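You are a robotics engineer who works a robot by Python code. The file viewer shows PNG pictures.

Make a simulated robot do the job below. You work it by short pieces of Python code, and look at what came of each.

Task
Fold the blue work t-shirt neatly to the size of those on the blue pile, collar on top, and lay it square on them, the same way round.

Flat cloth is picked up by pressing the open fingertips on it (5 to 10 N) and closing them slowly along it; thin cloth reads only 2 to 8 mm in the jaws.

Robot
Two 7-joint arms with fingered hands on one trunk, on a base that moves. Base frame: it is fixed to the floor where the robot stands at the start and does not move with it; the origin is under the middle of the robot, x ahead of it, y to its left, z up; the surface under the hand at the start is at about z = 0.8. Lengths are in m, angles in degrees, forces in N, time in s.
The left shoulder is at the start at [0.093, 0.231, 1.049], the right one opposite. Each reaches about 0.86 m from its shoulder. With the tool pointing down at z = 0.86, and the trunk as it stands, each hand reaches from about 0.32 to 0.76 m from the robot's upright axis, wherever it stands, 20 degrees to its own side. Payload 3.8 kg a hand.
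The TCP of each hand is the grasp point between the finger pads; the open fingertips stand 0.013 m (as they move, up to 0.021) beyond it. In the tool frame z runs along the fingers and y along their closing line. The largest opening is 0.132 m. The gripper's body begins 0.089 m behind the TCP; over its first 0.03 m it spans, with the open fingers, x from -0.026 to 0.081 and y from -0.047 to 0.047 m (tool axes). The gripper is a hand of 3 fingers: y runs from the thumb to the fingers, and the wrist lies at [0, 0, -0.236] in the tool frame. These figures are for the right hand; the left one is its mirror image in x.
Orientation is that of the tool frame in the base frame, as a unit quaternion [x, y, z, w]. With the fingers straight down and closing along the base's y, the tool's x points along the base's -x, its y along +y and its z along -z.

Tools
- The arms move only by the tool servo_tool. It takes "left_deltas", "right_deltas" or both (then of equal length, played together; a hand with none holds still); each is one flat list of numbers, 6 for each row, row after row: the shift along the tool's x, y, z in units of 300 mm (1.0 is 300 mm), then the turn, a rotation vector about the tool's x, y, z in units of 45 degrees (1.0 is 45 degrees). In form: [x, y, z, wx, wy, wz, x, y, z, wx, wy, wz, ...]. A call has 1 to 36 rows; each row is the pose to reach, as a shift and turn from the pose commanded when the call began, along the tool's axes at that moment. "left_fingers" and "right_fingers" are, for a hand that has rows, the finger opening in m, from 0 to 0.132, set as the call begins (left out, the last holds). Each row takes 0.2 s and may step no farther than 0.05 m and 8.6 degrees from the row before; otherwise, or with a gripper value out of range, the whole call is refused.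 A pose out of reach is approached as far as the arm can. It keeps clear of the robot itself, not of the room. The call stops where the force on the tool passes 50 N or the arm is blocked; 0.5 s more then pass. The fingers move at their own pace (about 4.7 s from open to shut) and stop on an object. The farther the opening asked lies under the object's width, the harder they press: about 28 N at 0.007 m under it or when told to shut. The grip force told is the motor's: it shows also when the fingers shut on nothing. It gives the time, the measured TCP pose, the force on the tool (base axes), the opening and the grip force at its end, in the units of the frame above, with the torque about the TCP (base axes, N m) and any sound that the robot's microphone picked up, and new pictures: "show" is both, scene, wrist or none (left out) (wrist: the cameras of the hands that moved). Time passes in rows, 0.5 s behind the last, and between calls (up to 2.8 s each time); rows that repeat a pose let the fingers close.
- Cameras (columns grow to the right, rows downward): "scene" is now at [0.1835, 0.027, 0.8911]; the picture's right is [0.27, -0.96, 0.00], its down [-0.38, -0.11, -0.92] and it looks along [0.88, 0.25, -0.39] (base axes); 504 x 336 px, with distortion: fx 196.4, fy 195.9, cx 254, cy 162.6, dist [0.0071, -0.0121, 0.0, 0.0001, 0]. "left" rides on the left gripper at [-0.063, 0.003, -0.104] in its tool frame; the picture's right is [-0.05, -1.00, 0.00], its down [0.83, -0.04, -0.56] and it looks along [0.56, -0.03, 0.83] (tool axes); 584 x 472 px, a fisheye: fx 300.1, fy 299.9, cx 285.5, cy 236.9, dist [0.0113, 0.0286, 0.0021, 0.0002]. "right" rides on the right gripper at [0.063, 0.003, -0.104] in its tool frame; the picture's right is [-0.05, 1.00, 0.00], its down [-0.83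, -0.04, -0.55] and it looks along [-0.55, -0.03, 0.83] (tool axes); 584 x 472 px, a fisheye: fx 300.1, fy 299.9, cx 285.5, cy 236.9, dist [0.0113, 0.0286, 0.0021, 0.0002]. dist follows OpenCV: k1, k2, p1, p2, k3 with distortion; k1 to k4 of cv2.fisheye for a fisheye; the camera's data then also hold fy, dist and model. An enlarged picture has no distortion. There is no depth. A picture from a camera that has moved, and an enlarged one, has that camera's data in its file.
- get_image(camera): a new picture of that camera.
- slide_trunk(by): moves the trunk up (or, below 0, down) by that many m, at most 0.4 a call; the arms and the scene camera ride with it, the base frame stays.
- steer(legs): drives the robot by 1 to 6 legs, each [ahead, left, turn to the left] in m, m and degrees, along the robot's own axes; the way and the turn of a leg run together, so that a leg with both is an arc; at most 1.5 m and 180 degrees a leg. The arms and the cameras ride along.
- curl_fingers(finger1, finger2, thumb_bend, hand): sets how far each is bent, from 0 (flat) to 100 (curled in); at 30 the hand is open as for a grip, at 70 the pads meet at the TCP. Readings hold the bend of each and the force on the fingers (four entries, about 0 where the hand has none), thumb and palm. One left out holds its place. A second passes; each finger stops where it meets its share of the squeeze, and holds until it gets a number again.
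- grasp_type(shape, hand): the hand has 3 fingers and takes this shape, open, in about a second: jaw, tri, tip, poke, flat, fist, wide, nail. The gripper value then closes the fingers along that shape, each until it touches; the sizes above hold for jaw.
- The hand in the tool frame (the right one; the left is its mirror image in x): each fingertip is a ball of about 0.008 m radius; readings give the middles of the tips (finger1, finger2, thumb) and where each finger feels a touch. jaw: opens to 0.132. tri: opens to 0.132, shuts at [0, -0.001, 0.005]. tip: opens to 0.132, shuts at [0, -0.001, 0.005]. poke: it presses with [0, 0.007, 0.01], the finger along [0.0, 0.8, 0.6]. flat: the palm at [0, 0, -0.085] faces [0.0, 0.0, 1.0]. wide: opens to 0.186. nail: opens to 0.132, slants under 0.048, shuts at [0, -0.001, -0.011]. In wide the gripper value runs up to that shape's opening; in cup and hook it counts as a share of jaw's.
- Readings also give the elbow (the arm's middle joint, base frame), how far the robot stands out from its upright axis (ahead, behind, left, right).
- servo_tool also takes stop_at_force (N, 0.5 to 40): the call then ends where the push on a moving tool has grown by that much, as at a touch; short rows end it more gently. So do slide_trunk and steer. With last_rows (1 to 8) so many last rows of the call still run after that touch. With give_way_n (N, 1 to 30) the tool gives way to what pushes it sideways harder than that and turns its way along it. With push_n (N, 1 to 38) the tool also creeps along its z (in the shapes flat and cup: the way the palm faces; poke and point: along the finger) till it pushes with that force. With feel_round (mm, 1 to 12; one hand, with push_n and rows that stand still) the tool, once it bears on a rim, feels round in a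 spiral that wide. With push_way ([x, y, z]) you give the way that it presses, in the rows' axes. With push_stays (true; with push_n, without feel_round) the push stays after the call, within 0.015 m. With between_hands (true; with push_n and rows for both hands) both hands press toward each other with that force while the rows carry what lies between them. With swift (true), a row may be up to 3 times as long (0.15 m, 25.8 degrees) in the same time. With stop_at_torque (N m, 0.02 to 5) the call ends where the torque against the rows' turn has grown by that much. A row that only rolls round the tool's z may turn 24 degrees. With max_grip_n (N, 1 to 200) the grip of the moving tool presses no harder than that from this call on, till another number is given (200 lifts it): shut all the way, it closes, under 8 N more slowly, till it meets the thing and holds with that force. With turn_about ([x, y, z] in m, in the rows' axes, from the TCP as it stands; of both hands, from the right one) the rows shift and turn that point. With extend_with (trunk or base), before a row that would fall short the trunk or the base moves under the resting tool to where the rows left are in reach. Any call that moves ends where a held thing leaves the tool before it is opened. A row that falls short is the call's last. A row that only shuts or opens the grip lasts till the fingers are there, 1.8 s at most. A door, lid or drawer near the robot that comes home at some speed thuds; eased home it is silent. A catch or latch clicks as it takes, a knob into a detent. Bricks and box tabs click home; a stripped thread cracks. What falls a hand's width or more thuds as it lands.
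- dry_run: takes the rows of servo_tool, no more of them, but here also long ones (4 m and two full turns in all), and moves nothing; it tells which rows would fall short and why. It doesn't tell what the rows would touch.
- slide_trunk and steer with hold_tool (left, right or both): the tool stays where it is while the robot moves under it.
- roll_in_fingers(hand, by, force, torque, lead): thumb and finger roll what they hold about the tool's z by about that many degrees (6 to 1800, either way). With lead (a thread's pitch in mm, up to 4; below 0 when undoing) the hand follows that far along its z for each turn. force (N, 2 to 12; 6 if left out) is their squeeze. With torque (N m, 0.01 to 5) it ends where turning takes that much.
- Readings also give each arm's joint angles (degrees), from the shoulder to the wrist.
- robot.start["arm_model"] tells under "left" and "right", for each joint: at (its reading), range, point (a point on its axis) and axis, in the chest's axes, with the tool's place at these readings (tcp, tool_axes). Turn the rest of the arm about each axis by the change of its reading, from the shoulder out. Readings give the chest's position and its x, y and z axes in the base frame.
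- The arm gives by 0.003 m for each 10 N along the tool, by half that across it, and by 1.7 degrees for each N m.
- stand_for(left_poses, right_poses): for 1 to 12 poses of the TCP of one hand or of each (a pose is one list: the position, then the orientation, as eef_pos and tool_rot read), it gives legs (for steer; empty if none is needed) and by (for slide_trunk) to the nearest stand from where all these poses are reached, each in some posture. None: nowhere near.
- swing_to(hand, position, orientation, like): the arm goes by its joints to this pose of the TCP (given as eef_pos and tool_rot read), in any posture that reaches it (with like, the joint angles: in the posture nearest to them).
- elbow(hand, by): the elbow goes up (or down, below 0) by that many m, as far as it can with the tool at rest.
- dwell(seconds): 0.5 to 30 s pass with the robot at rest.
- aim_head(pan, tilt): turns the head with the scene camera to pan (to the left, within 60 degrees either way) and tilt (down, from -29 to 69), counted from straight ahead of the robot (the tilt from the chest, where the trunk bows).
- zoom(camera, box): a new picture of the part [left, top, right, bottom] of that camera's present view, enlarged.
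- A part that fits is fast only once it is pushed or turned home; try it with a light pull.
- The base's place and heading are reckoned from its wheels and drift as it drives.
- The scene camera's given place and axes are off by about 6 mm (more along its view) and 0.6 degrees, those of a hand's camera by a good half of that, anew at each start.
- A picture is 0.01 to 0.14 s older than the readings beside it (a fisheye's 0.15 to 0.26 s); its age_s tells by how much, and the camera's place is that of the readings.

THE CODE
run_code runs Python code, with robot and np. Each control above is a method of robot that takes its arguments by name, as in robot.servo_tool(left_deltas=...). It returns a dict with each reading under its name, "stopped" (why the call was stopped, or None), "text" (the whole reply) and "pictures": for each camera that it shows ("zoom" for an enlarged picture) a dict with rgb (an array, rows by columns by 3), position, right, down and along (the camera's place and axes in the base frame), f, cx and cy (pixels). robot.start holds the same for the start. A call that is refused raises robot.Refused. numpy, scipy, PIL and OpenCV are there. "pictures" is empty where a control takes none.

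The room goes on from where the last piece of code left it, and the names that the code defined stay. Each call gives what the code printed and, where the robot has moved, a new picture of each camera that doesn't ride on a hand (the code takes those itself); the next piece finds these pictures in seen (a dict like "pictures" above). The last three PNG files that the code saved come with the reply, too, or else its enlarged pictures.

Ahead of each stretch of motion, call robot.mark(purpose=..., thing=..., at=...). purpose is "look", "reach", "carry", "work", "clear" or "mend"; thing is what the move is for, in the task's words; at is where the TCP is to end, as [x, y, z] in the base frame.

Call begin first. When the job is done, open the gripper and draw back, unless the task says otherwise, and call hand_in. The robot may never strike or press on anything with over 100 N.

Request:
begin()

```text
The code runs in /workdir/runs/start0.
clock: 0.0
left_eef_pos: [0.473, 0.341, 1.0279]
left_tool_rot: [-0.004, 1.0, 0.0, -0.002]
left_force: [0.0, 0.0, 0.0]
left_wrist_torque: [0.0, 0.0, 0.0]
left_gripper_width: 0.1319
left_grasp_force: 0.1
left_shape: jaw
left_bend: [30.0, 30.0, 30.0]
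left_finger forces: [0.0, 0.1, 0.0, 0.0, 0.0, 0.1]
left_fingertips: [[-0.0114, 0.0734, 0.0052], [0.0121, 0.0744, 0.0045], [0.0003, -0.0755, 0.0044]]
left_joint angles: [154.9, 92.5, -100.4, 98.3, -64.2, 103.9, -52.1]
left_elbow: [0.2311, 0.4931, 1.1809]
right_eef_pos: [0.3655, -0.0666, 1.0037]
right_tool_rot: [-0.003, 1.0, 0.003, 0.002]
right_force: [0.0, 0.0, 0.0]
right_wrist_torque: [0.0, 0.0, 0.0]
right_gripper_width: 0.1319
right_grasp_force: 0.1
right_shape: jaw
right_bend: [30.0, 30.0, 30.0]
right_finger forces: [0.0, 0.0, 0.0, 0.0, 0.0, 0.1]
right_fingertips: [[0.0114, 0.0734, 0.0046], [-0.0123, 0.074, 0.005], [0.0004, -0.0747, 0.004]]
right_joint angles: [141.1, 60.2, -69.0, 118.0, 122.0, -96.7, 2.6]
right_elbow: [0.3558, -0.3619, 1.1878]
trunk travel left (down, up): [-0.332, 0.149]
robot x, y, heading: [-0.0019, 0.0009, 0.2]
stands out: [0.56, 0.28, 0.57, 0.43]
chest position: [0.0499, -0.0, 1.032]
chest axes: [[0.8623, 0.0, -0.5065], [0.0, 1.0, 0.0], [0.5065, 0.0, 0.8623]]
head pan, tilt: [15.9, 23.1]
at 0 s; pictures: scene
```

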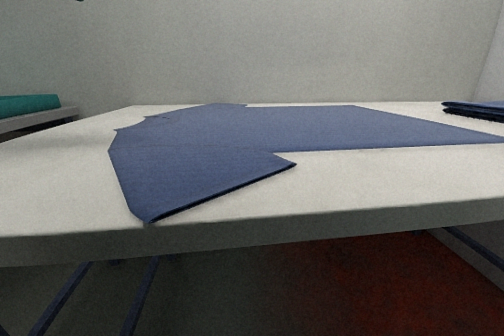

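```python
import numpy as np, pprint
from PIL import Image
for k,v in robot.start.items():
    if k not in('pictures','text'): print(k, v)
print({k:(v if k!='rgb' else v.shape) for k,v in robot.start['pictures']['scene'].items()})
L=robot.get_image(camera='left'); R=robot.get_image(camera='right')
print(L['text']); print(R['text'])
for n,x in (('left',L),('right',R)):
    p=x['pictures'][n]
    print({k:(v if k!='rgb' else v.shape) for k,v in p.items()})
    Image.fromarray(p['rgb']).resize((1168,944),Image.LANCZOS).save(n+'0.png')
```

```text
stopped None
clock 0.0
left_eef_pos [0.473, 0.341, 1.0279]
left_tool_rot [-0.004, 1.0, 0.0, -0.002]
left_force [0.0, 0.0, 0.0]
left_wrist_torque [0.0, 0.0, 0.0]
left_gripper_width 0.1319
left_grasp_force 0.1
left_shape jaw
left_bend [30.0, 30.0, 30.0]
left_finger forces [0.0, 0.1, 0.0, 0.0, 0.0, 0.1]
left_fingertips [[-0.0114, 0.0734, 0.0052], [0.0121, 0.0744, 0.0045], [0.0003, -0.0755, 0.0044]]
left_joint angles [154.9, 92.5, -100.4, 98.3, -64.2, 103.9, -52.1]
left_elbow [0.2311, 0.4931, 1.1809]
right_eef_pos [0.3655, -0.0666, 1.0037]
right_tool_rot [-0.003, 1.0, 0.003, 0.002]
right_force [0.0, 0.0, 0.0]
right_wrist_torque [0.0, 0.0, 0.0]
right_gripper_width 0.1319
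right_grasp_force 0.1
right_shape jaw
right_bend [30.0, 30.0, 30.0]
right_finger forces [0.0, 0.0, 0.0, 0.0, 0.0, 0.1]
right_fingertips [[0.0114, 0.0734, 0.0046], [-0.0123, 0.074, 0.005], [0.0004, -0.0747, 0.004]]
right_joint angles [141.1, 60.2, -69.0, 118.0, 122.0, -96.7, 2.6]
right_elbow [0.3558, -0.3619, 1.1878]
trunk travel left (down, up) [-0.332, 0.149]
robot x, y, heading [-0.0019, 0.0009, 0.2]
stands out [0.56, 0.28, 0.57, 0.43]
chest position [0.0499, -0.0, 1.032]
chest axes [[0.8623, 0.0, -0.5065], [0.0, 1.0, 0.0], [0.5065, 0.0, 0.8623]]
head pan, tilt [15.9, 23.1]
arm_model {'left': {'at': [154.93, 92.46, -100.41, 98.26, -64.19, 103.95, -52.14], 'range': [[-66.0, 170.0], [-23.0, 147.0], [-147.0, 147.0], [2.0, 144.0], [-164.0, 164.0], [-115.0, 115.0], [-172.0, 172.0]], 'point': [[0.02, 0.1739, 0.0], [0.0286, 0.2314, 0.0371], [0.0391, 0.3142, 0.0861], [0.0801, 0.4934, 0.2202], [0.1376, 0.4604, 0.2947], [0.248, 0.3412, 0.4154], [0.2757, 0.3412, 0.3679]], 'axis': [[0.0, -0.9553, -0.2955], [-0.9058, -0.1252, 0.4048], [-0.1078, -0.8559, -0.5059], [0.8169, 0.2138, -0.5358], [-0.5453, 0.589, -0.5964], [0.5249, 0.7947, 0.3049], [-0.5028, 0.0005, 0.8644]], 'slides': [False, False, False, False, False, False, False], 'tcp': [0.3668, 0.3411, 0.2111], 'tool_axes': [[-0.8644, -0.0084, -0.5028], [-0.007, 1.0, -0.0047], [0.5028, -0.0005, -0.8644]]}, 'right': {'at': [141.06, 60.17, -69.05, 117.99, 122.05, -96.74, 2.6], 'range': [[-66.0, 170.0], [-23.0, 147.0], [-147.0, 147.0], [2.0, 144.0], [-164.0, 164.0], [-115.0, 115.0], [-172.0, 172.0]], 'point': [[0.02, -0.1739, 0.0], [0.0328, -0.2322, 0.0346], [0.0773, -0.2789, 0.1067], [0.1847, -0.3624, 0.2892], [0.1881, -0.2686, 0.323], [0.1662, -0.0681, 0.3391], [0.1942, -0.0677, 0.2917]], 'axis': [[0.0, -0.9553, 0.2955], [0.7778, -0.1857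, -0.6005], [0.4598, -0.4832, 0.7451], [-0.8796, -0.1325, 0.4569], [-0.1081, 0.991, 0.0794], [0.8594, 0.053, 0.5085], [0.5089, 0.006, -0.8608]], 'slides': [False, False, False, False, False, False, False], 'tcp': [0.2865, -0.0666, 0.1356], 'tool_axes': [[-0.8608, -0.0076, -0.5089], [-0.0096, 1.0, 0.0013], [0.5089, 0.006, -0.8608]]}}
{'position': array([0.1835, 0.027 , 0.8911]), 'right': array([ 0.2747, -0.9615,  0.    ]), 'down': array([-0.3776, -0.1079, -0.9197]), 'along': array([ 0.8843,  0.2526, -0.3927]), 'f': 196.4, 'cx': 254.0, 'cy': 162.6, 'fy': 195.9, 'dist': array([ 0.0071, -0.0121,  0.    ,  0.0001,  0.    ]), 'model': 'radial', 'age_s': 0.022, 'rgb': (336, 504, 3)}
taken
taken
{'position': array([0.5367, 0.344 , 1.131 ]), 'right': array([ 0.0601, -0.9982, -0.    ]), 'down': array([-0.8279, -0.0498,  0.5585]), 'along': array([-0.5576, -0.0336, -0.8295]), 'f': 300.1, 'cx': 285.5, 'cy': 236.9, 'fy': 299.9, 'dist': array([0.0113, 0.0286, 0.0021, 0.0002]), 'model': 'fisheye', 'age_s': 0.167, 'rgb': (472, 584, 3)}
{'position': array([ 0.3013, -0.0643,  1.1076]), 'right': array([0.0446, 0.999 , 0.0064]), 'down': array([ 0.8292, -0.0406,  0.5574]), 'along': array([ 0.5571, -0.0195, -0.8303]), 'f': 300.1, 'cx': 285.5, 'cy': 236.9, 'fy': 299.9, 'dist': array([0.0113, 0.0286, 0.0021, 0.0002]), 'model': 'fisheye', 'age_s': 0.184, 'rgb': (472, 584, 3)}
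at 0 s; pictures: left0.png, right0.png
```

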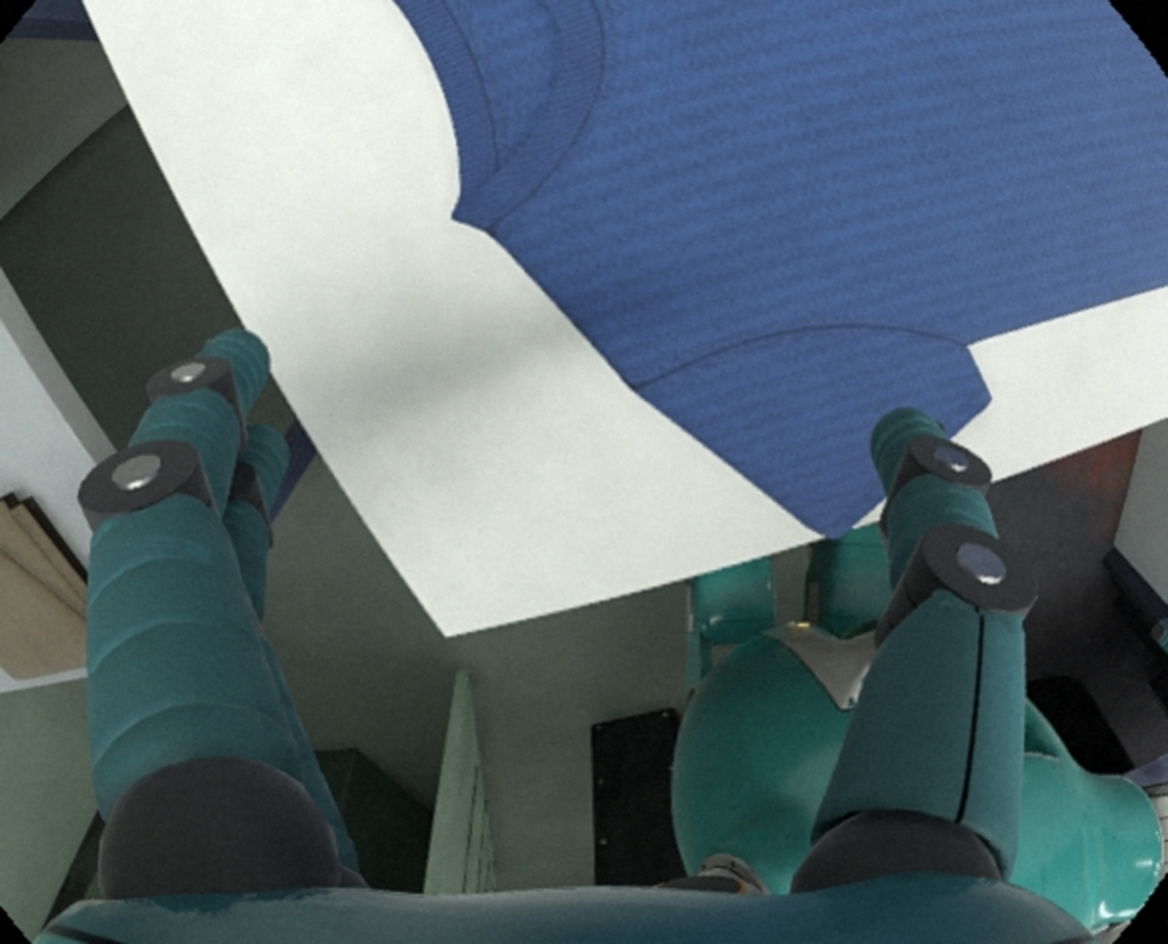

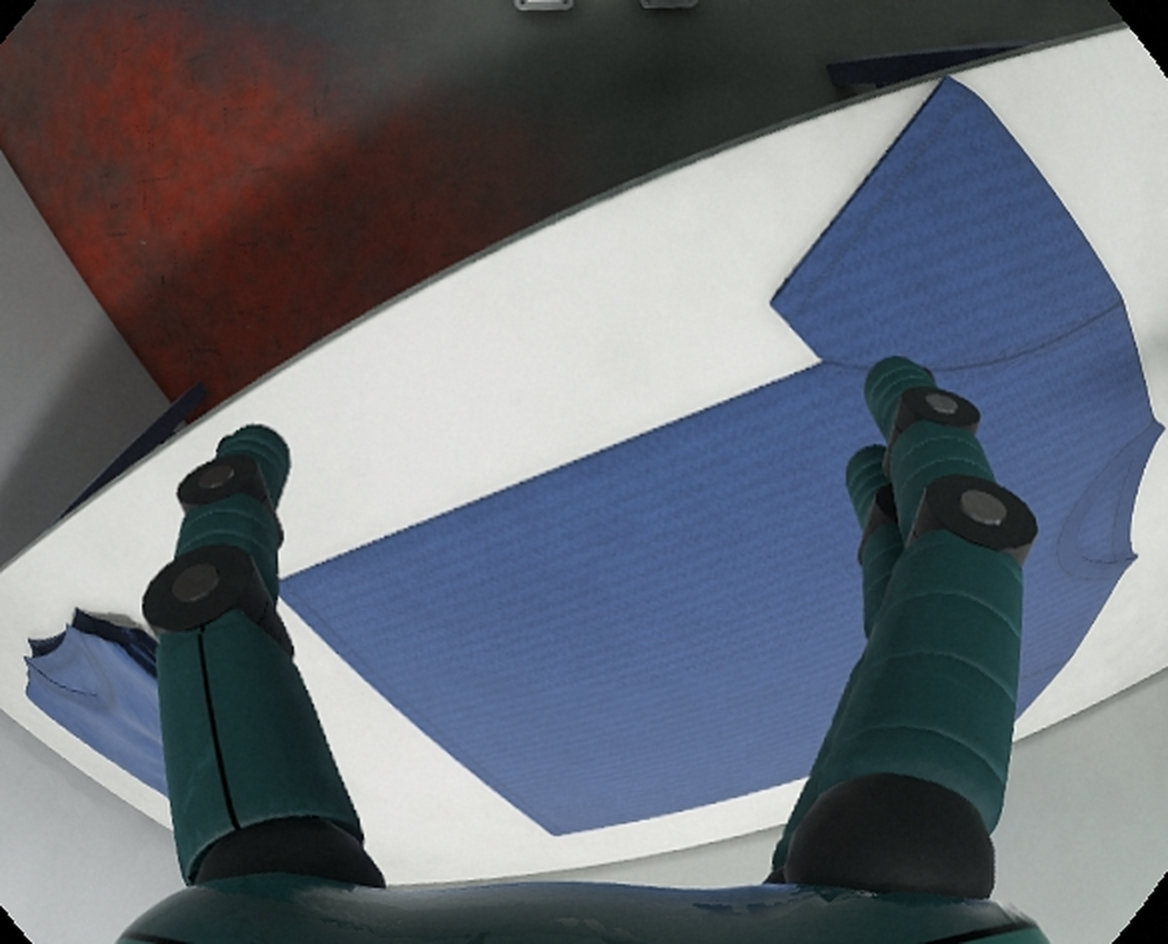

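```python
import cv2
from scipy.spatial.transform import Rotation as Rot
def proj(p,P):
    P=np.asarray(P,float); d=P-np.asarray(p['position'])
    x=d@np.asarray(p['right']); y=d@np.asarray(p['down']); z=d@np.asarray(p['along'])
    fx=p['f']; fy=p.get('fy',fx); m=p.get('model'); k=p.get('dist')
    if m=='fisheye':
        r=np.hypot(x,y); th=np.arctan2(r,z); t2=th*th
        td=th*(1+k[0]*t2+k[1]*t2**2+k[2]*t2**3+k[3]*t2**4)
        s=td/np.maximum(r,1e-9); ok=th<1.45
        return fx*x*s+p['cx'], fy*y*s+p['cy'], ok
    ok=z>1e-3; zz=np.where(ok,z,1); a=x/zz;b=y/zz
    if m=='radial':
        r2=a*a+b*b; ok=ok&(r2<3.2); rad=1+k[0]*r2+k[1]*r2*r2+k[4]*r2**3
        a,b=a*rad+2*k[2]*a*b+k[3]*(r2+2*a*a), b*rad+k[2]*(r2+2*b*b)+2*k[3]*a*b
    return fx*a+p['cx'], fy*b+p['cy'], ok
def ray(p,u,v):
    fx=p['f']; fy=p.get('fy',fx); m=p.get('model'); k=p.get('dist')
    a=(u-p['cx'])/fx; b=(v-p['cy'])/fy
    if m=='fisheye':
        td=np.hypot(a,b); th=td
        for _ in range(30):
            t2=th*th; f=th*(1+k[0]*t2+k[1]*t2**2+k[2]*t2**3+k[3]*t2**4)-td
            df=1+3*k[0]*t2+5*k[1]*t2**2+7*k[2]*t2**3+9*k[3]*t2**4; th-=f/df
        s=np.sin(th)/max(td,1e-9); c=np.array([a*s,b*s,np.cos(th)])
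    else:
        if m=='radial':
            K=np.array([[fx,0,p['cx']],[0,fy,p['cy']],[0,0,1.]])
            a,b=cv2.undistortPoints(np.array([[[u,v]]],float),K,np.asarray(k,float))[0,0]
        c=np.array([a,b,1.])
    d=c[0]*np.asarray(p['right'])+c[1]*np.asarray(p['down'])+c[2]*np.asarray(p['along'])
    return d/np.linalg.norm(d)
def onz(p,u,v,z=0.8):
    d=ray(p,u,v); o=np.asarray(p['position']); return o+d*(z-o[2])/d[2]
def tri(obs):
    A=np.zeros((3,3));b=np.zeros(3)
    for p,u,v in obs:
        d=ray(p,u,v);M=np.eye(3)-np.outer(d,d);A+=M;b+=M@np.asarray(p['position'])
    X=np.linalg.solve(A,b)
    res=[np.linalg.norm(np.cross(X-np.asarray(p['position']),ray(p,u,v))) for p,u,v in obs]
    return X,np.round(res,4)
def top(p,xr=(0.1,1.3),yr=(-1.0,0.7),z=0.8,s=700,grid=0.1,name=None,marks=None):
    H=int((xr[1]-xr[0])*s);W=int((yr[1]-yr[0])*s)
    X=xr[1]-np.arange(H)/s;Y=yr[1]-np.arange(W)/s
    P=np.stack(np.broadcast_arrays(X[:,None],Y[None,:],z),-1)
    u,v,ok=proj(p,P); u=np.where(ok,u,-10);v=np.where(ok,v,-10)
    im=cv2.remap(np.ascontiguousarray(p['rgb']),u.astype('f4'),v.astype('f4'),cv2.INTER_CUBIC)
    if grid:
        ov=im.copy()
        for x in np.arange(np.ceil(xr[0]/grid-1e-6)*grid,xr[1]+1e-6,grid):
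            r=int(round((xr[1]-x)*s));cv2.line(ov,(0,r),(W,r),(255,255,0),1);cv2.putText(im,'%.2f'%x,(2,r-2),0,0.4,(255,0,0),1);cv2.putText(ov,'%.2f'%x,(2,r-2),0,0.4,(255,0,0),1)
        for y in np.arange(np.ceil(yr[0]/grid-1e-6)*grid,yr[1]+1e-6,grid):
            c=int(round((yr[1]-y)*s));cv2.line(ov,(c,0),(c,H),(255,255,0),1);cv2.putText(im,'%.2f'%y,(c+2,12),0,0.4,(255,0,0),1);cv2.putText(ov,'%.2f'%y,(c+2,12),0,0.4,(255,0,0),1)
        im=cv2.addWeighted(im,0.7,ov,0.3,0)
    if marks is not None:
        for m in marks: cv2.circle(im,(int(round((yr[1]-m[1])*s)),int(round((xr[1]-m[0])*s))),4,(255,0,0),1)
    if name: Image.fromarray(im).save(name)
    return im
pL0=L['pictures']['left'];pR0=R['pictures']['right'];pS0=robot.start['pictures']['scene']
top(pL0,name='tL.png');top(pR0,name='tR.png');top(pS0,name='tS.png')
print(tri([(pL0,453/2,216/2),(pR0,1164/2,428/2)]))
print(tri([(pL0,968/2,346/2),(pR0,822/2,361/2),(pS0,274,152)]))
print(tri([(pL0,991/2,400/2),(pR0,771/2,303/2),(pS0,297,164)]))
print(tri([(pL0,636/2,388/2),(pR0,1123/2,299/2),(pS0,108,151)]))
```

```text
(array([0.48032113, 0.40380383, 0.81120761]), array([0.0015, 0.0015]))
(array([0.43388131, 0.07322269, 0.80147112]), array([0.0008, 0.0042, 0.0039]))
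(array([0.39806176, 0.03817334, 0.8031679 ]), array([0.0018, 0.0035, 0.0033]))
(array([0.37992526, 0.29839917, 0.80241535]), array([0.0035, 0.0068, 0.0055]))
at 0 s; pictures: tL.png, tR.png, tS.png
```

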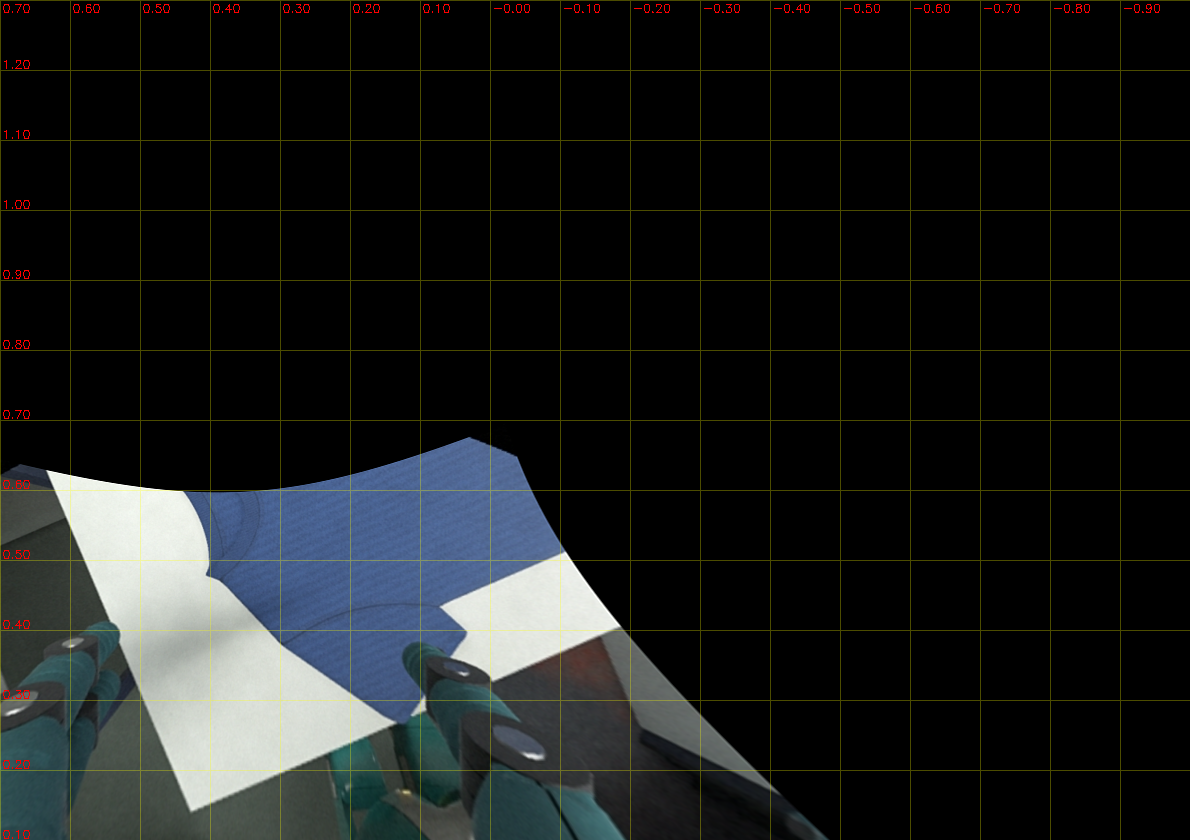

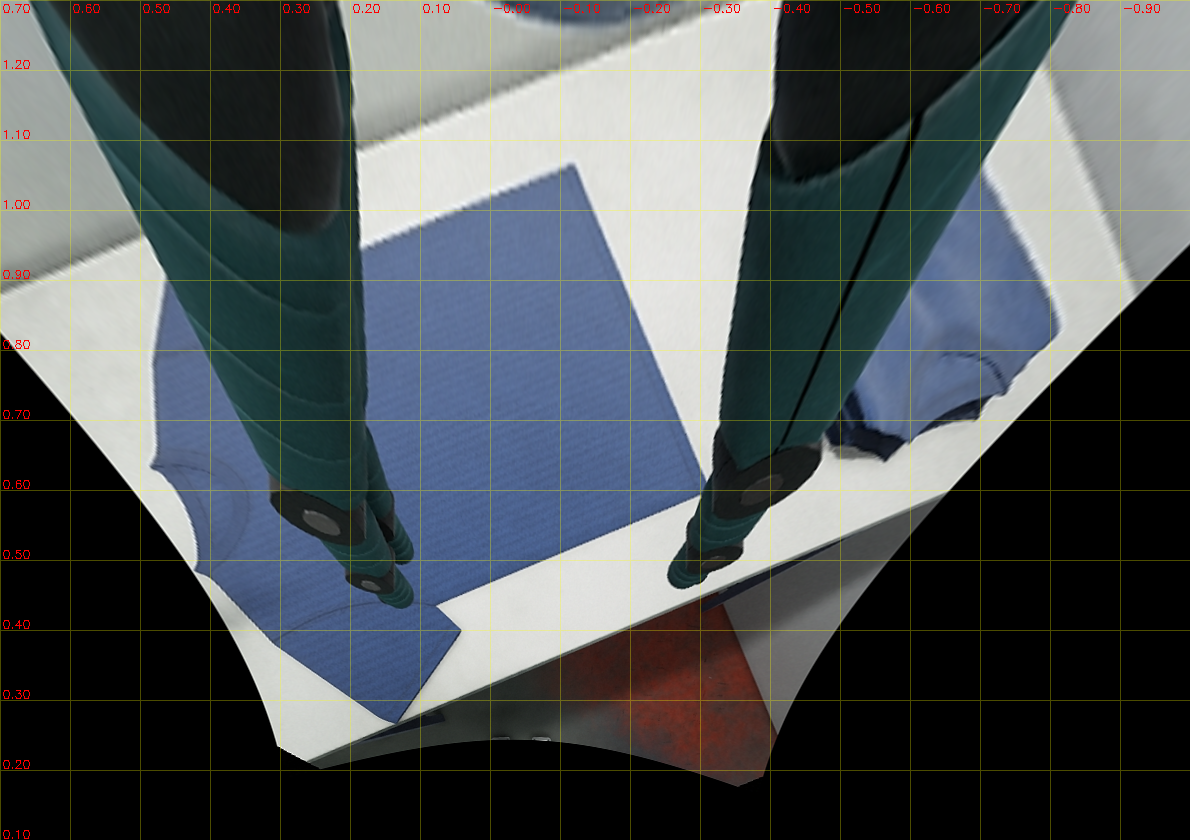

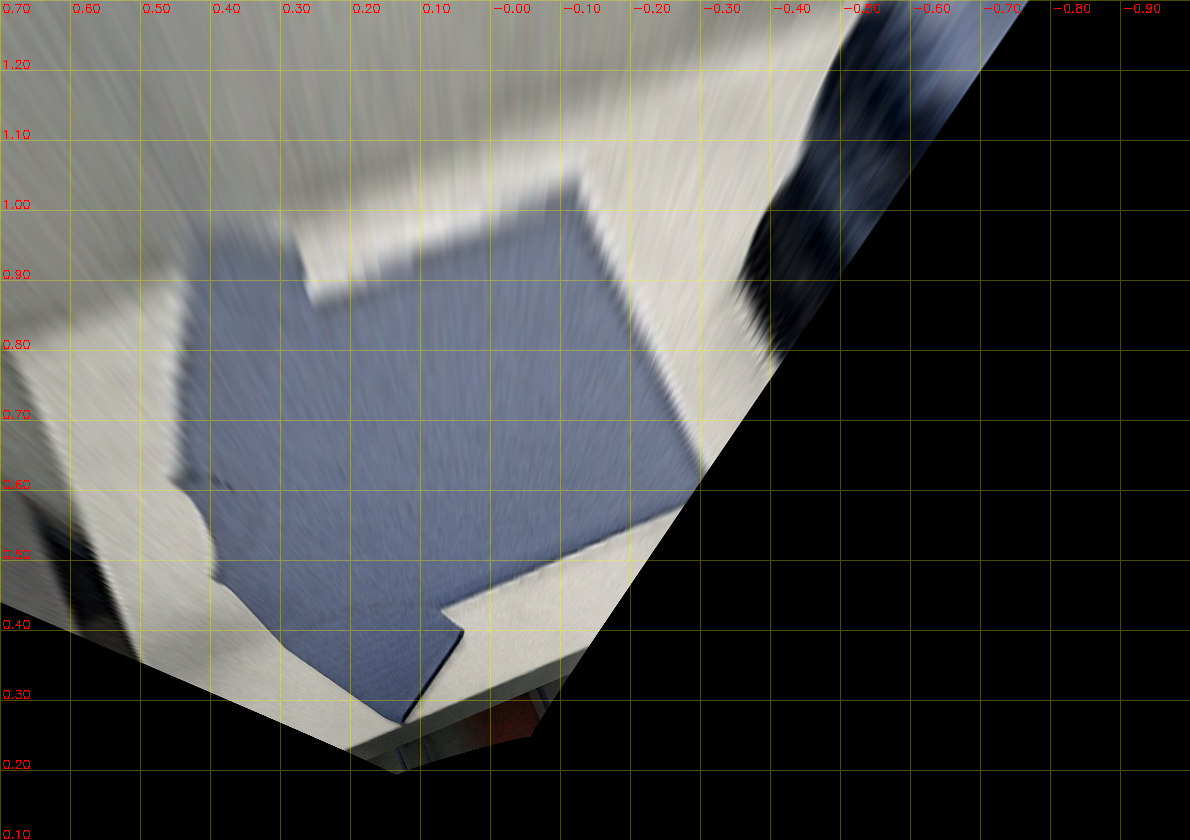

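```python
z1=robot.zoom(camera='left',box=[180,0,340,130])
z2=robot.zoom(camera='right',box=[0,280,130,420])
z3=robot.zoom(camera='scene',box=[100,90,310,230])
for i,z in enumerate((z1,z2,z3)):
    p=z['pictures']['zoom']; print(p['rgb'].shape,p['f'])
    Image.fromarray(p['rgb']).save(f'z{i}.png')
```

```text
(584, 584, 3) 851.0
(584, 584, 3) 599.1
(332, 504, 3) 463.5
at 0 s; pictures: z0.png, z1.png, z2.png
```

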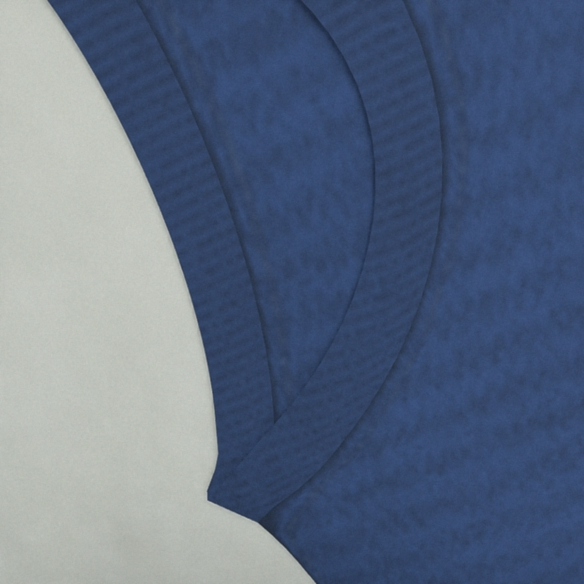

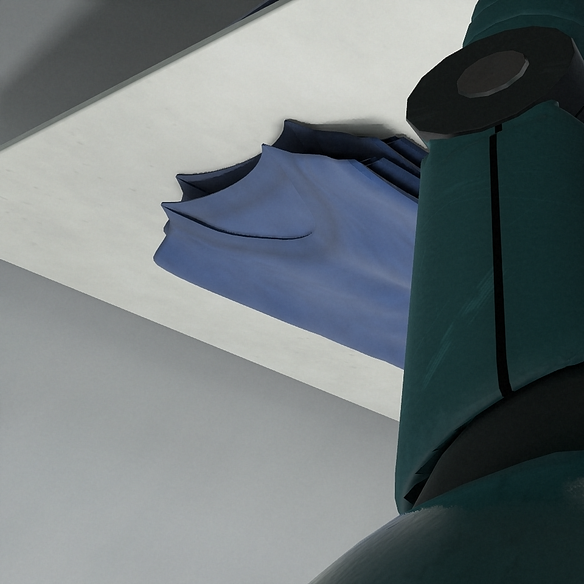

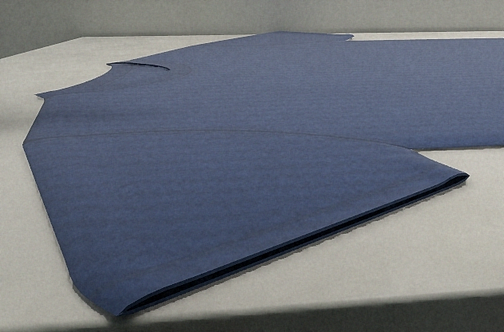

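```python
z1=robot.zoom(camera='left',box=[280,220,584,472])
p=z1['pictures']['zoom']; im=p['rgb'].copy()
for P,c in (([0.1835,0.027,0.8911],(255,0,0)),([0.05,0,1.032],(255,255,0)),([0,0,0],(255,255,255)),([0.3,0,0],(255,0,255))):
    u,v,ok=proj(p,P); print(P,u,v); cv2.circle(im,(int(u),int(v)),5,c,2)
Image.fromarray(im).resize((im.shape[1]*2,im.shape[0]*2)).save('z0.png')
z2=robot.zoom(camera='right',box=[150,0,450,150])
Image.fromarray(z2['pictures']['zoom']['rgb']).save('z1.png')
z3=robot.zoom(camera='scene',box=[420,80,504,140])
Image.fromarray(z3['pictures']['zoom']['rgb']).save('z2.png')
```

```text
[0.1835, 0.027, 0.8911] 211.51264461620627 133.43311689635644
[0.05, 0, 1.032] 246.7905806786897 283.1957297979564
[0, 0, 0] 86.36436798588474 -14.757024472043675
[0.3, 0, 0] 100.8463174263799 -80.53614478274253
at 0 s; pictures: z0.png, z1.png, z2.png
```

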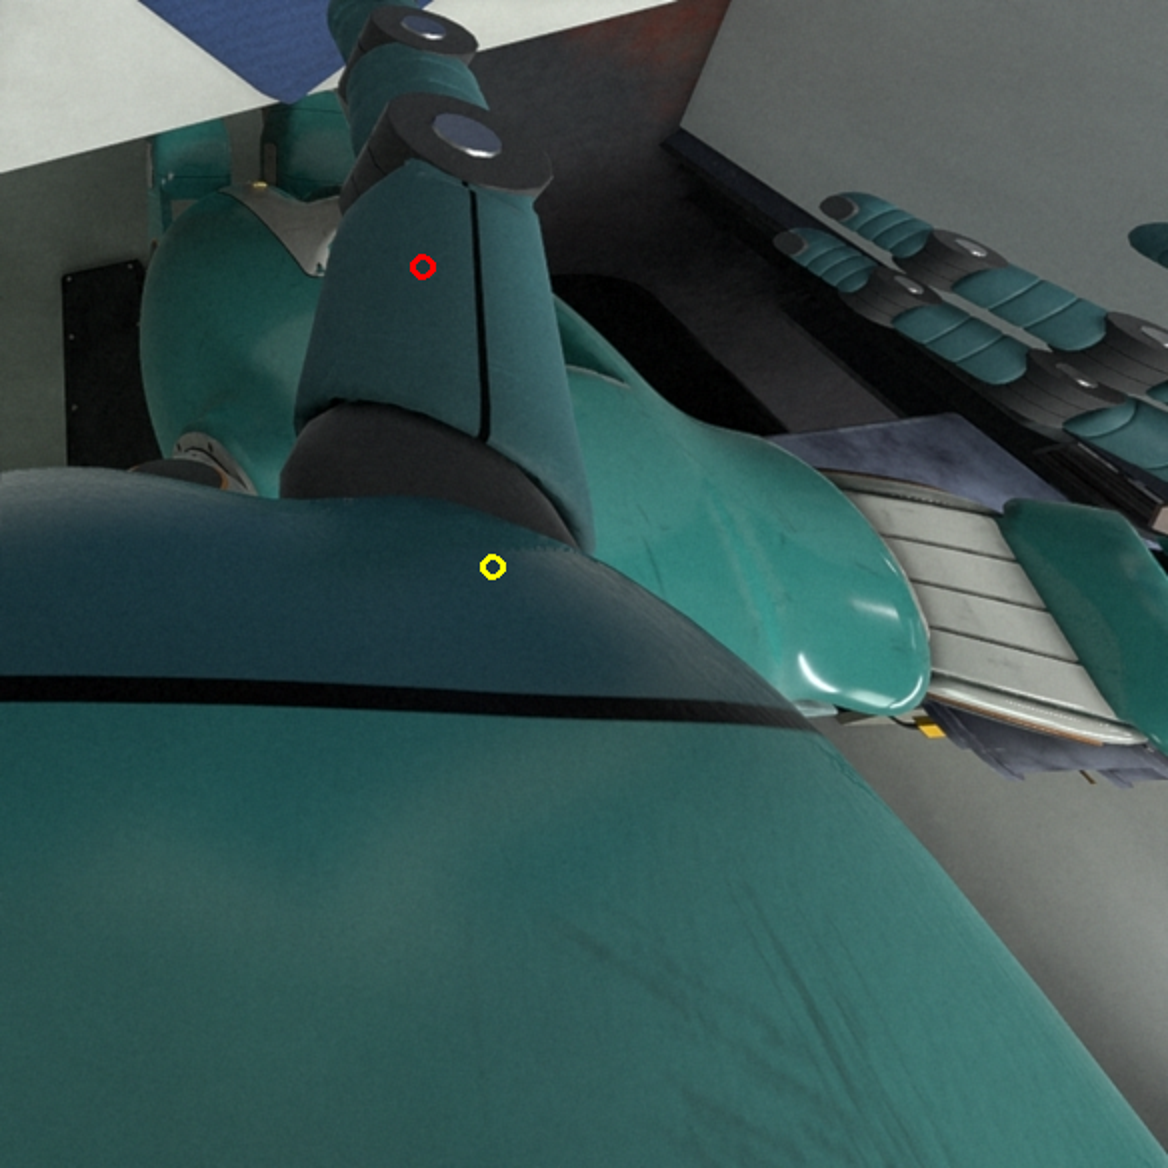

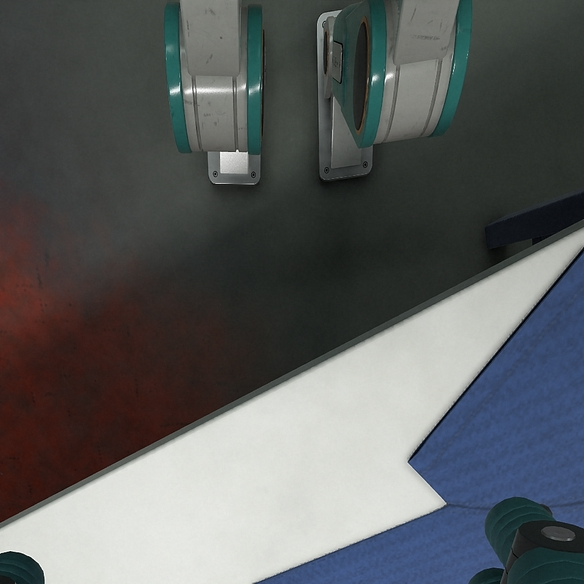

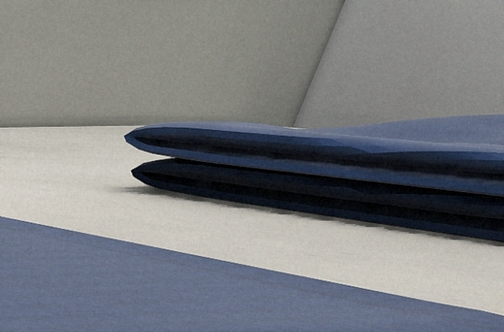

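```python
from scipy.optimize import least_squares
AM=robot.start['arm_model']
def fk(side,q):
    m=AM[side]; Rm=np.eye(3); t=np.zeros(3); pts=[]
    for i in range(7):
        pt=np.array(m['point'][i]); ax=np.array(m['axis'][i]); ax=ax/np.linalg.norm(ax)
        pts.append(Rm@pt+t)
        Ri=Rot.from_rotvec(ax*np.radians(q[i]-m['at'][i])).as_matrix()
        t=Rm@(pt-Ri@pt)+t; Rm=Rm@Ri
    return Rm@np.array(m['tcp'])+t, Rm@np.array(m['tool_axes']).T, pts
S0=robot.start
C0=np.array(S0['chest position']); A0=np.array(S0['chest axes']).T
for s in('left','right'):
    p,Rm,pts=fk(s,S0[s+'_joint angles']); print(s,C0+A0@p,np.round(A0@Rm,2).tolist()); print(np.round([C0+A0@x for x in pts],3))
def ik(side,P,Rw,q0,C=C0,A=A0):
    rg=np.array(AM[side]['range']); Pc=A.T@(np.array(P)-C); Rc=A.T@Rw
    q0=np.clip(q0,rg[:,0]+3.01,rg[:,1]-3.01)
    def f(q):
        p,Rm,_=fk(side,q); return np.r_[(p-Pc)*1000,Rot.from_matrix(Rm@Rc.T).as_rotvec()*200,(q-q0)*0.003]
    r=least_squares(f,q0,bounds=(rg[:,0]+3,rg[:,1]-3),max_nfev=60)
    return r.x,np.linalg.norm(r.fun[:3]),np.linalg.norm(r.fun[3:6])/200*57.3
def RD(yaw,tilt=0,head=0):
    # tool down; yaw about Z from the start attitude; tilt: fingers lean ahead (along heading head) by tilt degrees
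    R0=np.array([[-1,0,0],[0,1,0],[0,0,-1.]])
    return Rot.from_euler('z',head,degrees=True).as_matrix()@Rot.from_euler('y',-tilt,degrees=True).as_matrix()@Rot.from_euler('z',yaw,degrees=True).as_matrix()@R0
for side,sg in(('left',1),('right',-1)):
    for tilt in (0,20):
        q=np.array(S0[side+'_joint angles'])
        for x,z in((0.45,0.813),(0.55,0.813),(0.65,0.813),(0.72,0.813),(0.78,0.813),(0.85,0.813),(0.72,1.1),(0.65,1.1),(0.5,1.1),(0.5,1.25)):
            q,e,ea=ik(side,[x,0.33*sg,z],RD(90,tilt),q); print(side,tilt,x,z,np.round(q),round(e,1),round(ea,1))
```

```text
left [0.4731173  0.34113716 1.02801354] [[-1.0, -0.01, -0.0], [-0.01, 1.0, -0.0], [0.0, -0.0, -1.0]]
[[0.067 0.174 1.022]
 [0.093 0.231 1.049]
 [0.127 0.314 1.086]
 [0.23  0.494 1.181]
 [0.318 0.461 1.216]
 [0.474 0.341 1.264]
 [0.474 0.341 1.209]]
right [ 0.36582108 -0.06638141  1.00428478] [[-1.0, -0.01, 0.0], [-0.01, 1.0, 0.01], [-0.0, 0.01, -1.0]]
[[ 0.067 -0.174  1.022]
 [ 0.096 -0.232  1.045]
 [ 0.171 -0.279  1.085]
 [ 0.355 -0.363  1.188]
 [ 0.375 -0.269  1.216]
 [ 0.365 -0.068  1.241]
 [ 0.365 -0.068  1.186]]
left 0 0.45 0.813 [ 138.   96. -114.  119.  -79.   72.   45.] 0.0 0.0
left 0 0.55 0.813 [ 133.   82. -111.   95.  -72.   72.   34.] 0.0 0.0
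left 0 0.65 0.813 [ 126.   65. -107.   62.  -66.   76.   19.] 0.0 0.0
left 0 0.72 0.813 [ 119.   40. -101.   11.  -64.   88.   -4.] 3.1 1.1
left 0 0.78 0.813 [118.  39. -94.  11. -72.  80.  -3.] 28.1 9.4
left 0 0.85 0.813 [117.  38. -91.  11. -76.  69.  -1.] 59.3 19.0
left 0 0.72 1.1 [ 140.   43.  -50.   11. -121.  108.   -4.] 32.2 10.5
left 0 0.65 1.1 [ 149.   45. -127.   11.  -47.  112.   -5.] 5.1 1.6
left 0 0.5 1.1 [ 167.   82. -111.   82.  -59.  108.   31.] 0.0 0.0
left 0 0.5 1.25 [167.  79. -93.  69. -65. 112.  30.] 44.4 16.4
left 20 0.45 0.813 [ 136.  108. -114.  136. -104.   62.   59.] 0.0 0.0
left 20 0.55 0.813 [ 133.   93. -112.  115.  -96.   57.   52.] 0.0 0.0
left 20 0.65 0.813 [ 128.   79. -108.   90.  -86.   55.   38.] 0.0 0.0
left 20 0.72 0.813 [ 124.   67. -104.   67.  -78.   57.   26.] 0.0 0.0
left 20 0.78 0.813 [119.  51. -98.  35. -71.  63.   8.] 0.0 0.0
left 20 0.85 0.813 [116.  38. -92.  11. -72.  59.  -2.] 26.5 7.9
left 20 0.72 1.1 [140.  52. -70.  26. -97.  99.   4.] 0.0 0.0
left 20 0.65 1.1 [137.  72. -69.  64. -89. 102.  24.] 0.0 0.0
left 20 0.5 1.1 [138.  94. -65. 102. -76. 106.  42.] 0.0 0.0
left 20 0.5 1.25 [167.  83. -84.  77. -74. 112.  32.] 14.1 5.4
right 0 0.45 0.813 [ 113.   97.  -85.  119.   99.  -78. -133.] 0.0 0.0
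right 0 0.55 0.813 [ 114.   83.  -85.   95.  100.  -81. -143.] 0.0 0.0
right 0 0.65 0.813 [ 115.   65.  -85.   62.  100.  -85. -158.] 0.0 0.0
right 0 0.72 0.813 [ 114.   50.  -74.   34.   90.  -88. -169.] 8.7 3.3
right 0 0.78 0.813 [ 115.   46.  -78.   27.   90.  -80. -169.] 30.6 11.1
right 0 0.85 0.813 [ 116.   42.  -81.   22.   90.  -70. -169.] 59.9 20.2
right 0 0.72 1.1 [ 141.   52.  -79.   28.   90. -105. -169.] 35.9 12.2
right 0 0.65 1.1 [ 145.   57.  -88.   34.  101. -112. -169.] 11.0 3.8
right 0 0.5 1.1 [ 159.   83.  -98.   82.  117. -112. -147.] 0.0 0.0
right 0 0.5 1.25 [ 167.   79.  -93.   69.  115. -112. -150.] 44.4 16.4
right 20 0.45 0.813 [ 115.  108.  -91.  136.   77.  -63. -121.] 0.0 0.0
right 20 0.55 0.813 [ 115.   94.  -90.  115.   82.  -62. -129.] 0.0 0.0
right 20 0.65 0.813 [ 115.   80.  -89.   90.   88.  -63. -141.] 0.0 0.0
right 20 0.72 0.813 [ 115.   67.  -87.   67.   92.  -64. -153.] 0.0 0.0
right 20 0.78 0.813 [ 113.   52.  -77.   37.   90.  -69. -169.] 1.0 0.4
right 20 0.85 0.813 [ 114.   44.  -81.   25.   90.  -59. -169.] 28.1 9.3
right 20 0.72 1.1 [ 141.   58.  -78.   37.   90.  -96. -169.] 4.6 1.7
right 20 0.65 1.1 [ 140.   72.  -76.   64.   94.  -99. -156.] 0.0 0.0
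right 20 0.5 1.1 [ 143.   94.  -72.  102.  105. -104. -138.] 0.0 0.0
right 20 0.5 1.25 [ 167.   83.  -84.   77.  106. -112. -148.] 14.1 5.4
at 0 s; pictures: none, as the robot has not moved
```

```python
a=top(pL0,xr=(-1.5,1.3),yr=(-2.2,1.2),z=0,s=300,grid=0.2,name='tL.png')
b=top(pR0,xr=(-1.5,1.3),yr=(-2.2,1.2),z=0,s=300,grid=0.2,name='tR.png')
z1=robot.zoom(camera='left',box=[440,150,584,400])
Image.fromarray(z1['pictures']['zoom']['rgb']).save('z0.png')
```

```text
at 0 s; pictures: tL.png, tR.png, z0.png
```

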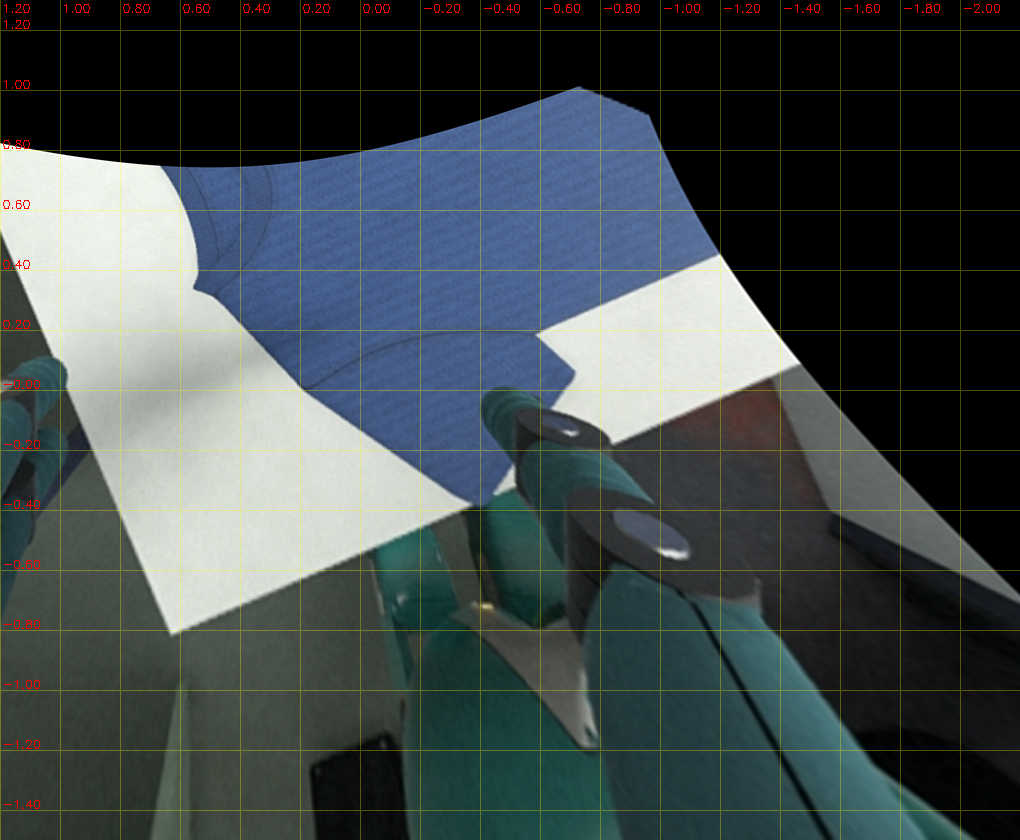

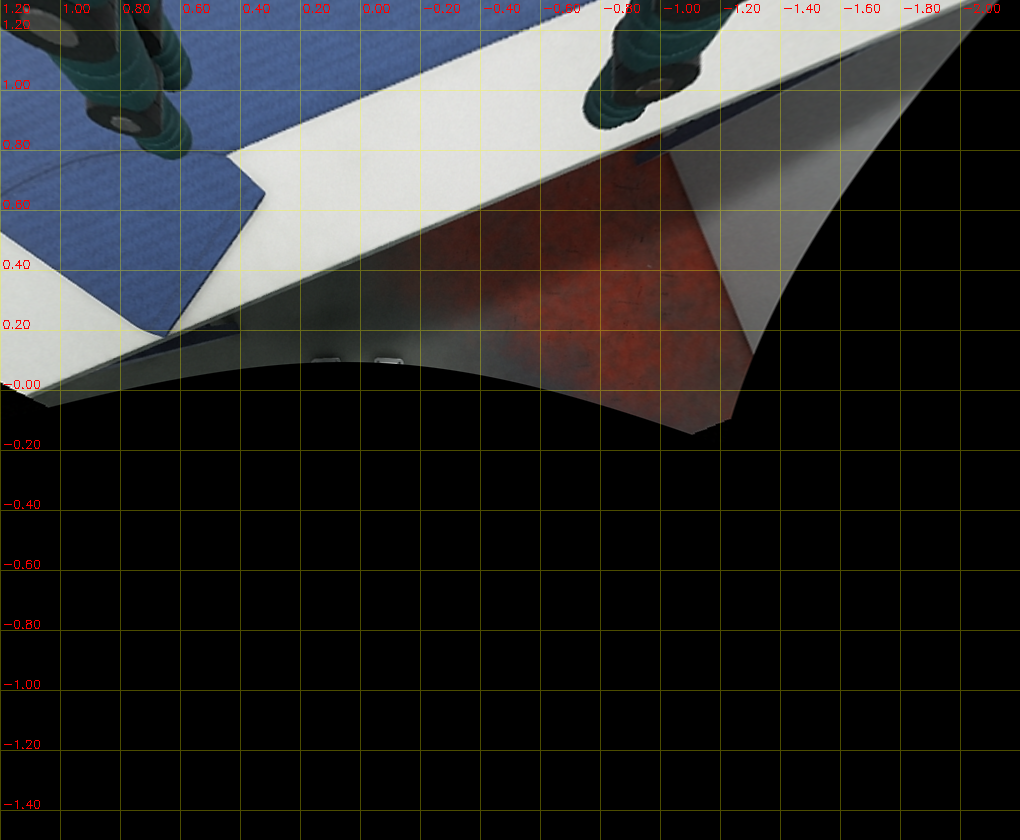

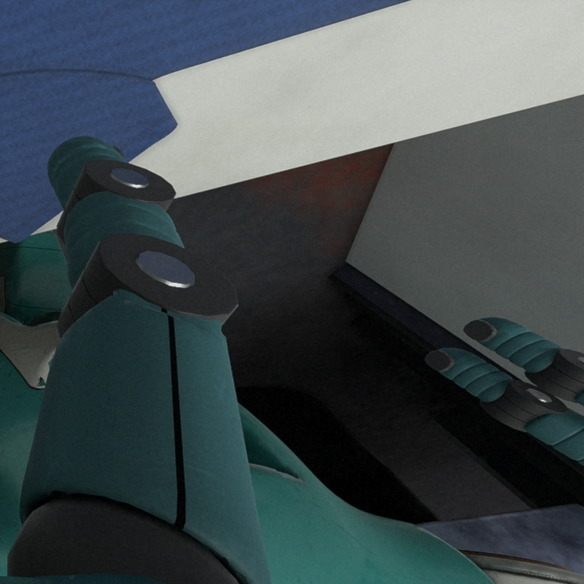

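```python
TH=np.radians(23.0); T0=np.array([0.143,0.428])
def Tw(a,b,z=0.8):
    return np.array([T0[0]+a*np.sin(TH)+b*np.cos(TH), T0[1]-a*np.cos(TH)+b*np.sin(TH), z])
def wT(P):
    d=np.asarray(P)[:2]-T0; return np.array([d[0]*np.sin(TH)-d[1]*np.cos(TH), d[0]*np.cos(TH)+d[1]*np.sin(TH), P[2] if len(P)>2 else 0])
ST=dict(robot.start)
def upd(r,show=True):
    ST.update({k:v for k,v in r.items() if k not in('pictures','text')})
    if show: rep(r)
    return r
def rep(r):
    print('t',r.get('clock'),'stopped',r.get('stopped'))
    for s in('left','right'):
        if s+'_eef_pos' in r:
            print(' ',s,'abz',np.round(wT(r[s+'_eef_pos']),4),'F',r.get(s+'_force'),'w',r.get(s+'_gripper_width'),'g',r.get(s+'_grasp_force'),'q',r.get(s+'_joint angles'),'elb',np.round(wT(r[s+'_elbow']),2))
def leg_to(x,y,h):
    x0,y0,h0=ST['robot x, y, heading']; th=np.radians(h-h0); c,s=np.cos(np.radians(h0)),np.sin(np.radians(h0))
    d=np.array([c*(x-x0)+s*(y-y0),-s*(x-x0)+c*(y-y0)])
    V=np.eye(2) if abs(th)<1e-4 else np.array([[np.sin(th),-(1-np.cos(th))],[1-np.cos(th),np.sin(th)]])/th
    v=np.linalg.solve(V,d); return [float(v[0]),float(v[1]),float(h-h0)]
g=Tw(0.52,-0.29)
robot.mark(purpose='reach',thing='blue work t-shirt',at=Tw(0.22,0.25,0.82).tolist())
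r=upd(robot.slide_trunk(by=0.12)); print(r['text'])
lg=leg_to(g[0],g[1],23.0); print(lg)
r=upd(robot.steer(legs=[lg])); print(r['text'])
```

```text
t 2.0 stopped None
  left abz [0.2097 0.271  1.1461] F [0.0, 0.0, 0.3] w 0.1319 g 0.1 q [103.2, 79.8, -56.5, 88.5, -75.2, 113.7, -52.1] elb [-0.01  0.11  1.26]
  right abz [0.5432 0.0131 1.1219] F [0.0, 0.4, -0.1] w 0.1319 g 0.1 q [109.0, 49.1, -51.5, 110.6, 111.3, -109.0, 1.0] elb [ 0.79 -0.12  1.25]
clock: 2.0
left_eef_pos: [0.4744, 0.3409, 1.1461]
left_tool_rot: [-0.005, 1.0, -0.002, -0.005]
left_force: [0.0, 0.0, 0.3]
left_wrist_torque: [0.02, -0.01, -0.01]
left_gripper_width: 0.1319
left_grasp_force: 0.1
left_shape: jaw
left_bend: [30.0, 30.0, 30.0]
left_finger forces: [0.0, 0.0, 0.0, 0.1, 0.0, 0.0]
left_fingertips: [[-0.0114, 0.0734, 0.0052], [0.0121, 0.0744, 0.0045], [0.0003, -0.0755, 0.0044]]
left_joint angles: [103.2, 79.8, -56.5, 88.5, -75.2, 113.7, -52.1]
left_elbow: [0.243, 0.4821, 1.2579]
right_eef_pos: [0.3673, -0.0669, 1.1219]
right_tool_rot: [-0.004, 1.0, 0.003, -0.001]
right_force: [0.0, 0.4, -0.1]
right_wrist_torque: [-0.05, -0.01, -0.01]
right_gripper_width: 0.1319
right_grasp_force: 0.1
right_shape: jaw
right_bend: [30.0, 30.0, 30.0]
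right_finger forces: [0.0, 0.0, 0.0, 0.0, 0.0, 0.0]
right_fingertips: [[0.0114, 0.0734, 0.0046], [-0.0123, 0.074, 0.005], [0.0004, -0.0747, 0.004]]
right_joint angles: [109.0, 49.1, -51.5, 110.6, 111.3, -109.0, 1.0]
right_elbow: [0.346, -0.3459, 1.2499]
trunk travel left (down, up): [-0.452, 0.029]
robot x, y, heading: [-0.0018, 0.0009, 0.2]
stands out: [0.56, 0.28, 0.55, 0.41]
chest position: [0.0084, 0.0, 1.1568]
chest axes: [[0.9668, 0.0, -0.2556], [0.0, 1.0, 0.0], [0.2556, 0.0, 0.9668]]
head pan, tilt: [15.9, 23.1]
[0.04653246731131223, -0.17897970859437848, 22.8]
t 4.7 stopped None
  left abz [0.1849 0.1861 1.1478] F [-0.1, 0.0, 0.1] w 0.1319 g 0.1 q [103.4, 79.9, -56.5, 88.6, -75.2, 113.7, -52.0] elb [ 0.04 -0.04  1.26]
  right abz [0.5918 0.0753 1.1238] F [0.0, 0.2, 0.0] w 0.1319 g 0.0 q [109.2, 49.1, -51.4, 110.7, 111.3, -109.0, 1.2] elb [0.87 0.05 1.25]
clock: 4.7
left_eef_pos: [0.3866, 0.3305, 1.1478]
left_tool_rot: [-0.2, 0.98, -0.002, -0.002]
left_force: [-0.1, 0.0, 0.1]
left_wrist_torque: [0.0, -0.03, 0.01]
left_gripper_width: 0.1319
left_grasp_force: 0.1
left_shape: jaw
left_bend: [30.0, 30.0, 30.0]
left_finger forces: [0.0, 0.1, 0.0, 0.1, 0.1, 0.1]
left_fingertips: [[-0.0114, 0.0734, 0.0052], [0.0121, 0.0744, 0.0045], [0.0003, -0.0755, 0.0044]]
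left_joint angles: [103.4, 79.9, -56.5, 88.6, -75.2, 113.7, -52.0]
left_elbow: [0.1201, 0.3721, 1.2588]
right_eef_pos: [0.4435, -0.0873, 1.1238]
right_tool_rot: [-0.199, 0.98, 0.004, 0.0]
right_force: [0.0, 0.2, 0.0]
right_wrist_torque: [-0.03, 0.0, -0.01]
right_gripper_width: 0.1319
right_grasp_force: 0.0
right_shape: jaw
right_bend: [30.0, 30.0, 30.0]
right_finger forces: [0.0, 0.0, 0.0, 0.0, 0.0, 0.0]
right_fingertips: [[0.0114, 0.0734, 0.0046], [-0.0123, 0.074, 0.005], [0.0004, -0.0747, 0.004]]
right_joint angles: [109.2, 49.1, -51.4, 110.7, 111.3, -109.0, 1.2]
right_elbow: [0.5319, -0.3532, 1.2511]
trunk travel left (down, up): [-0.452, 0.03]
robot x, y, heading: [0.0781, -0.1641, 22.6]
stands out: [0.56, 0.28, 0.55, 0.41]
chest position: [0.0866, -0.1627, 1.1568]
chest axes: [[0.8937, 0.3697, -0.2543], [-0.3824, 0.924, -0.0002], [0.2349, 0.0974, 0.9671]]
head pan, tilt: [15.9, 23.1]
at 5 s; pictures: scene
```

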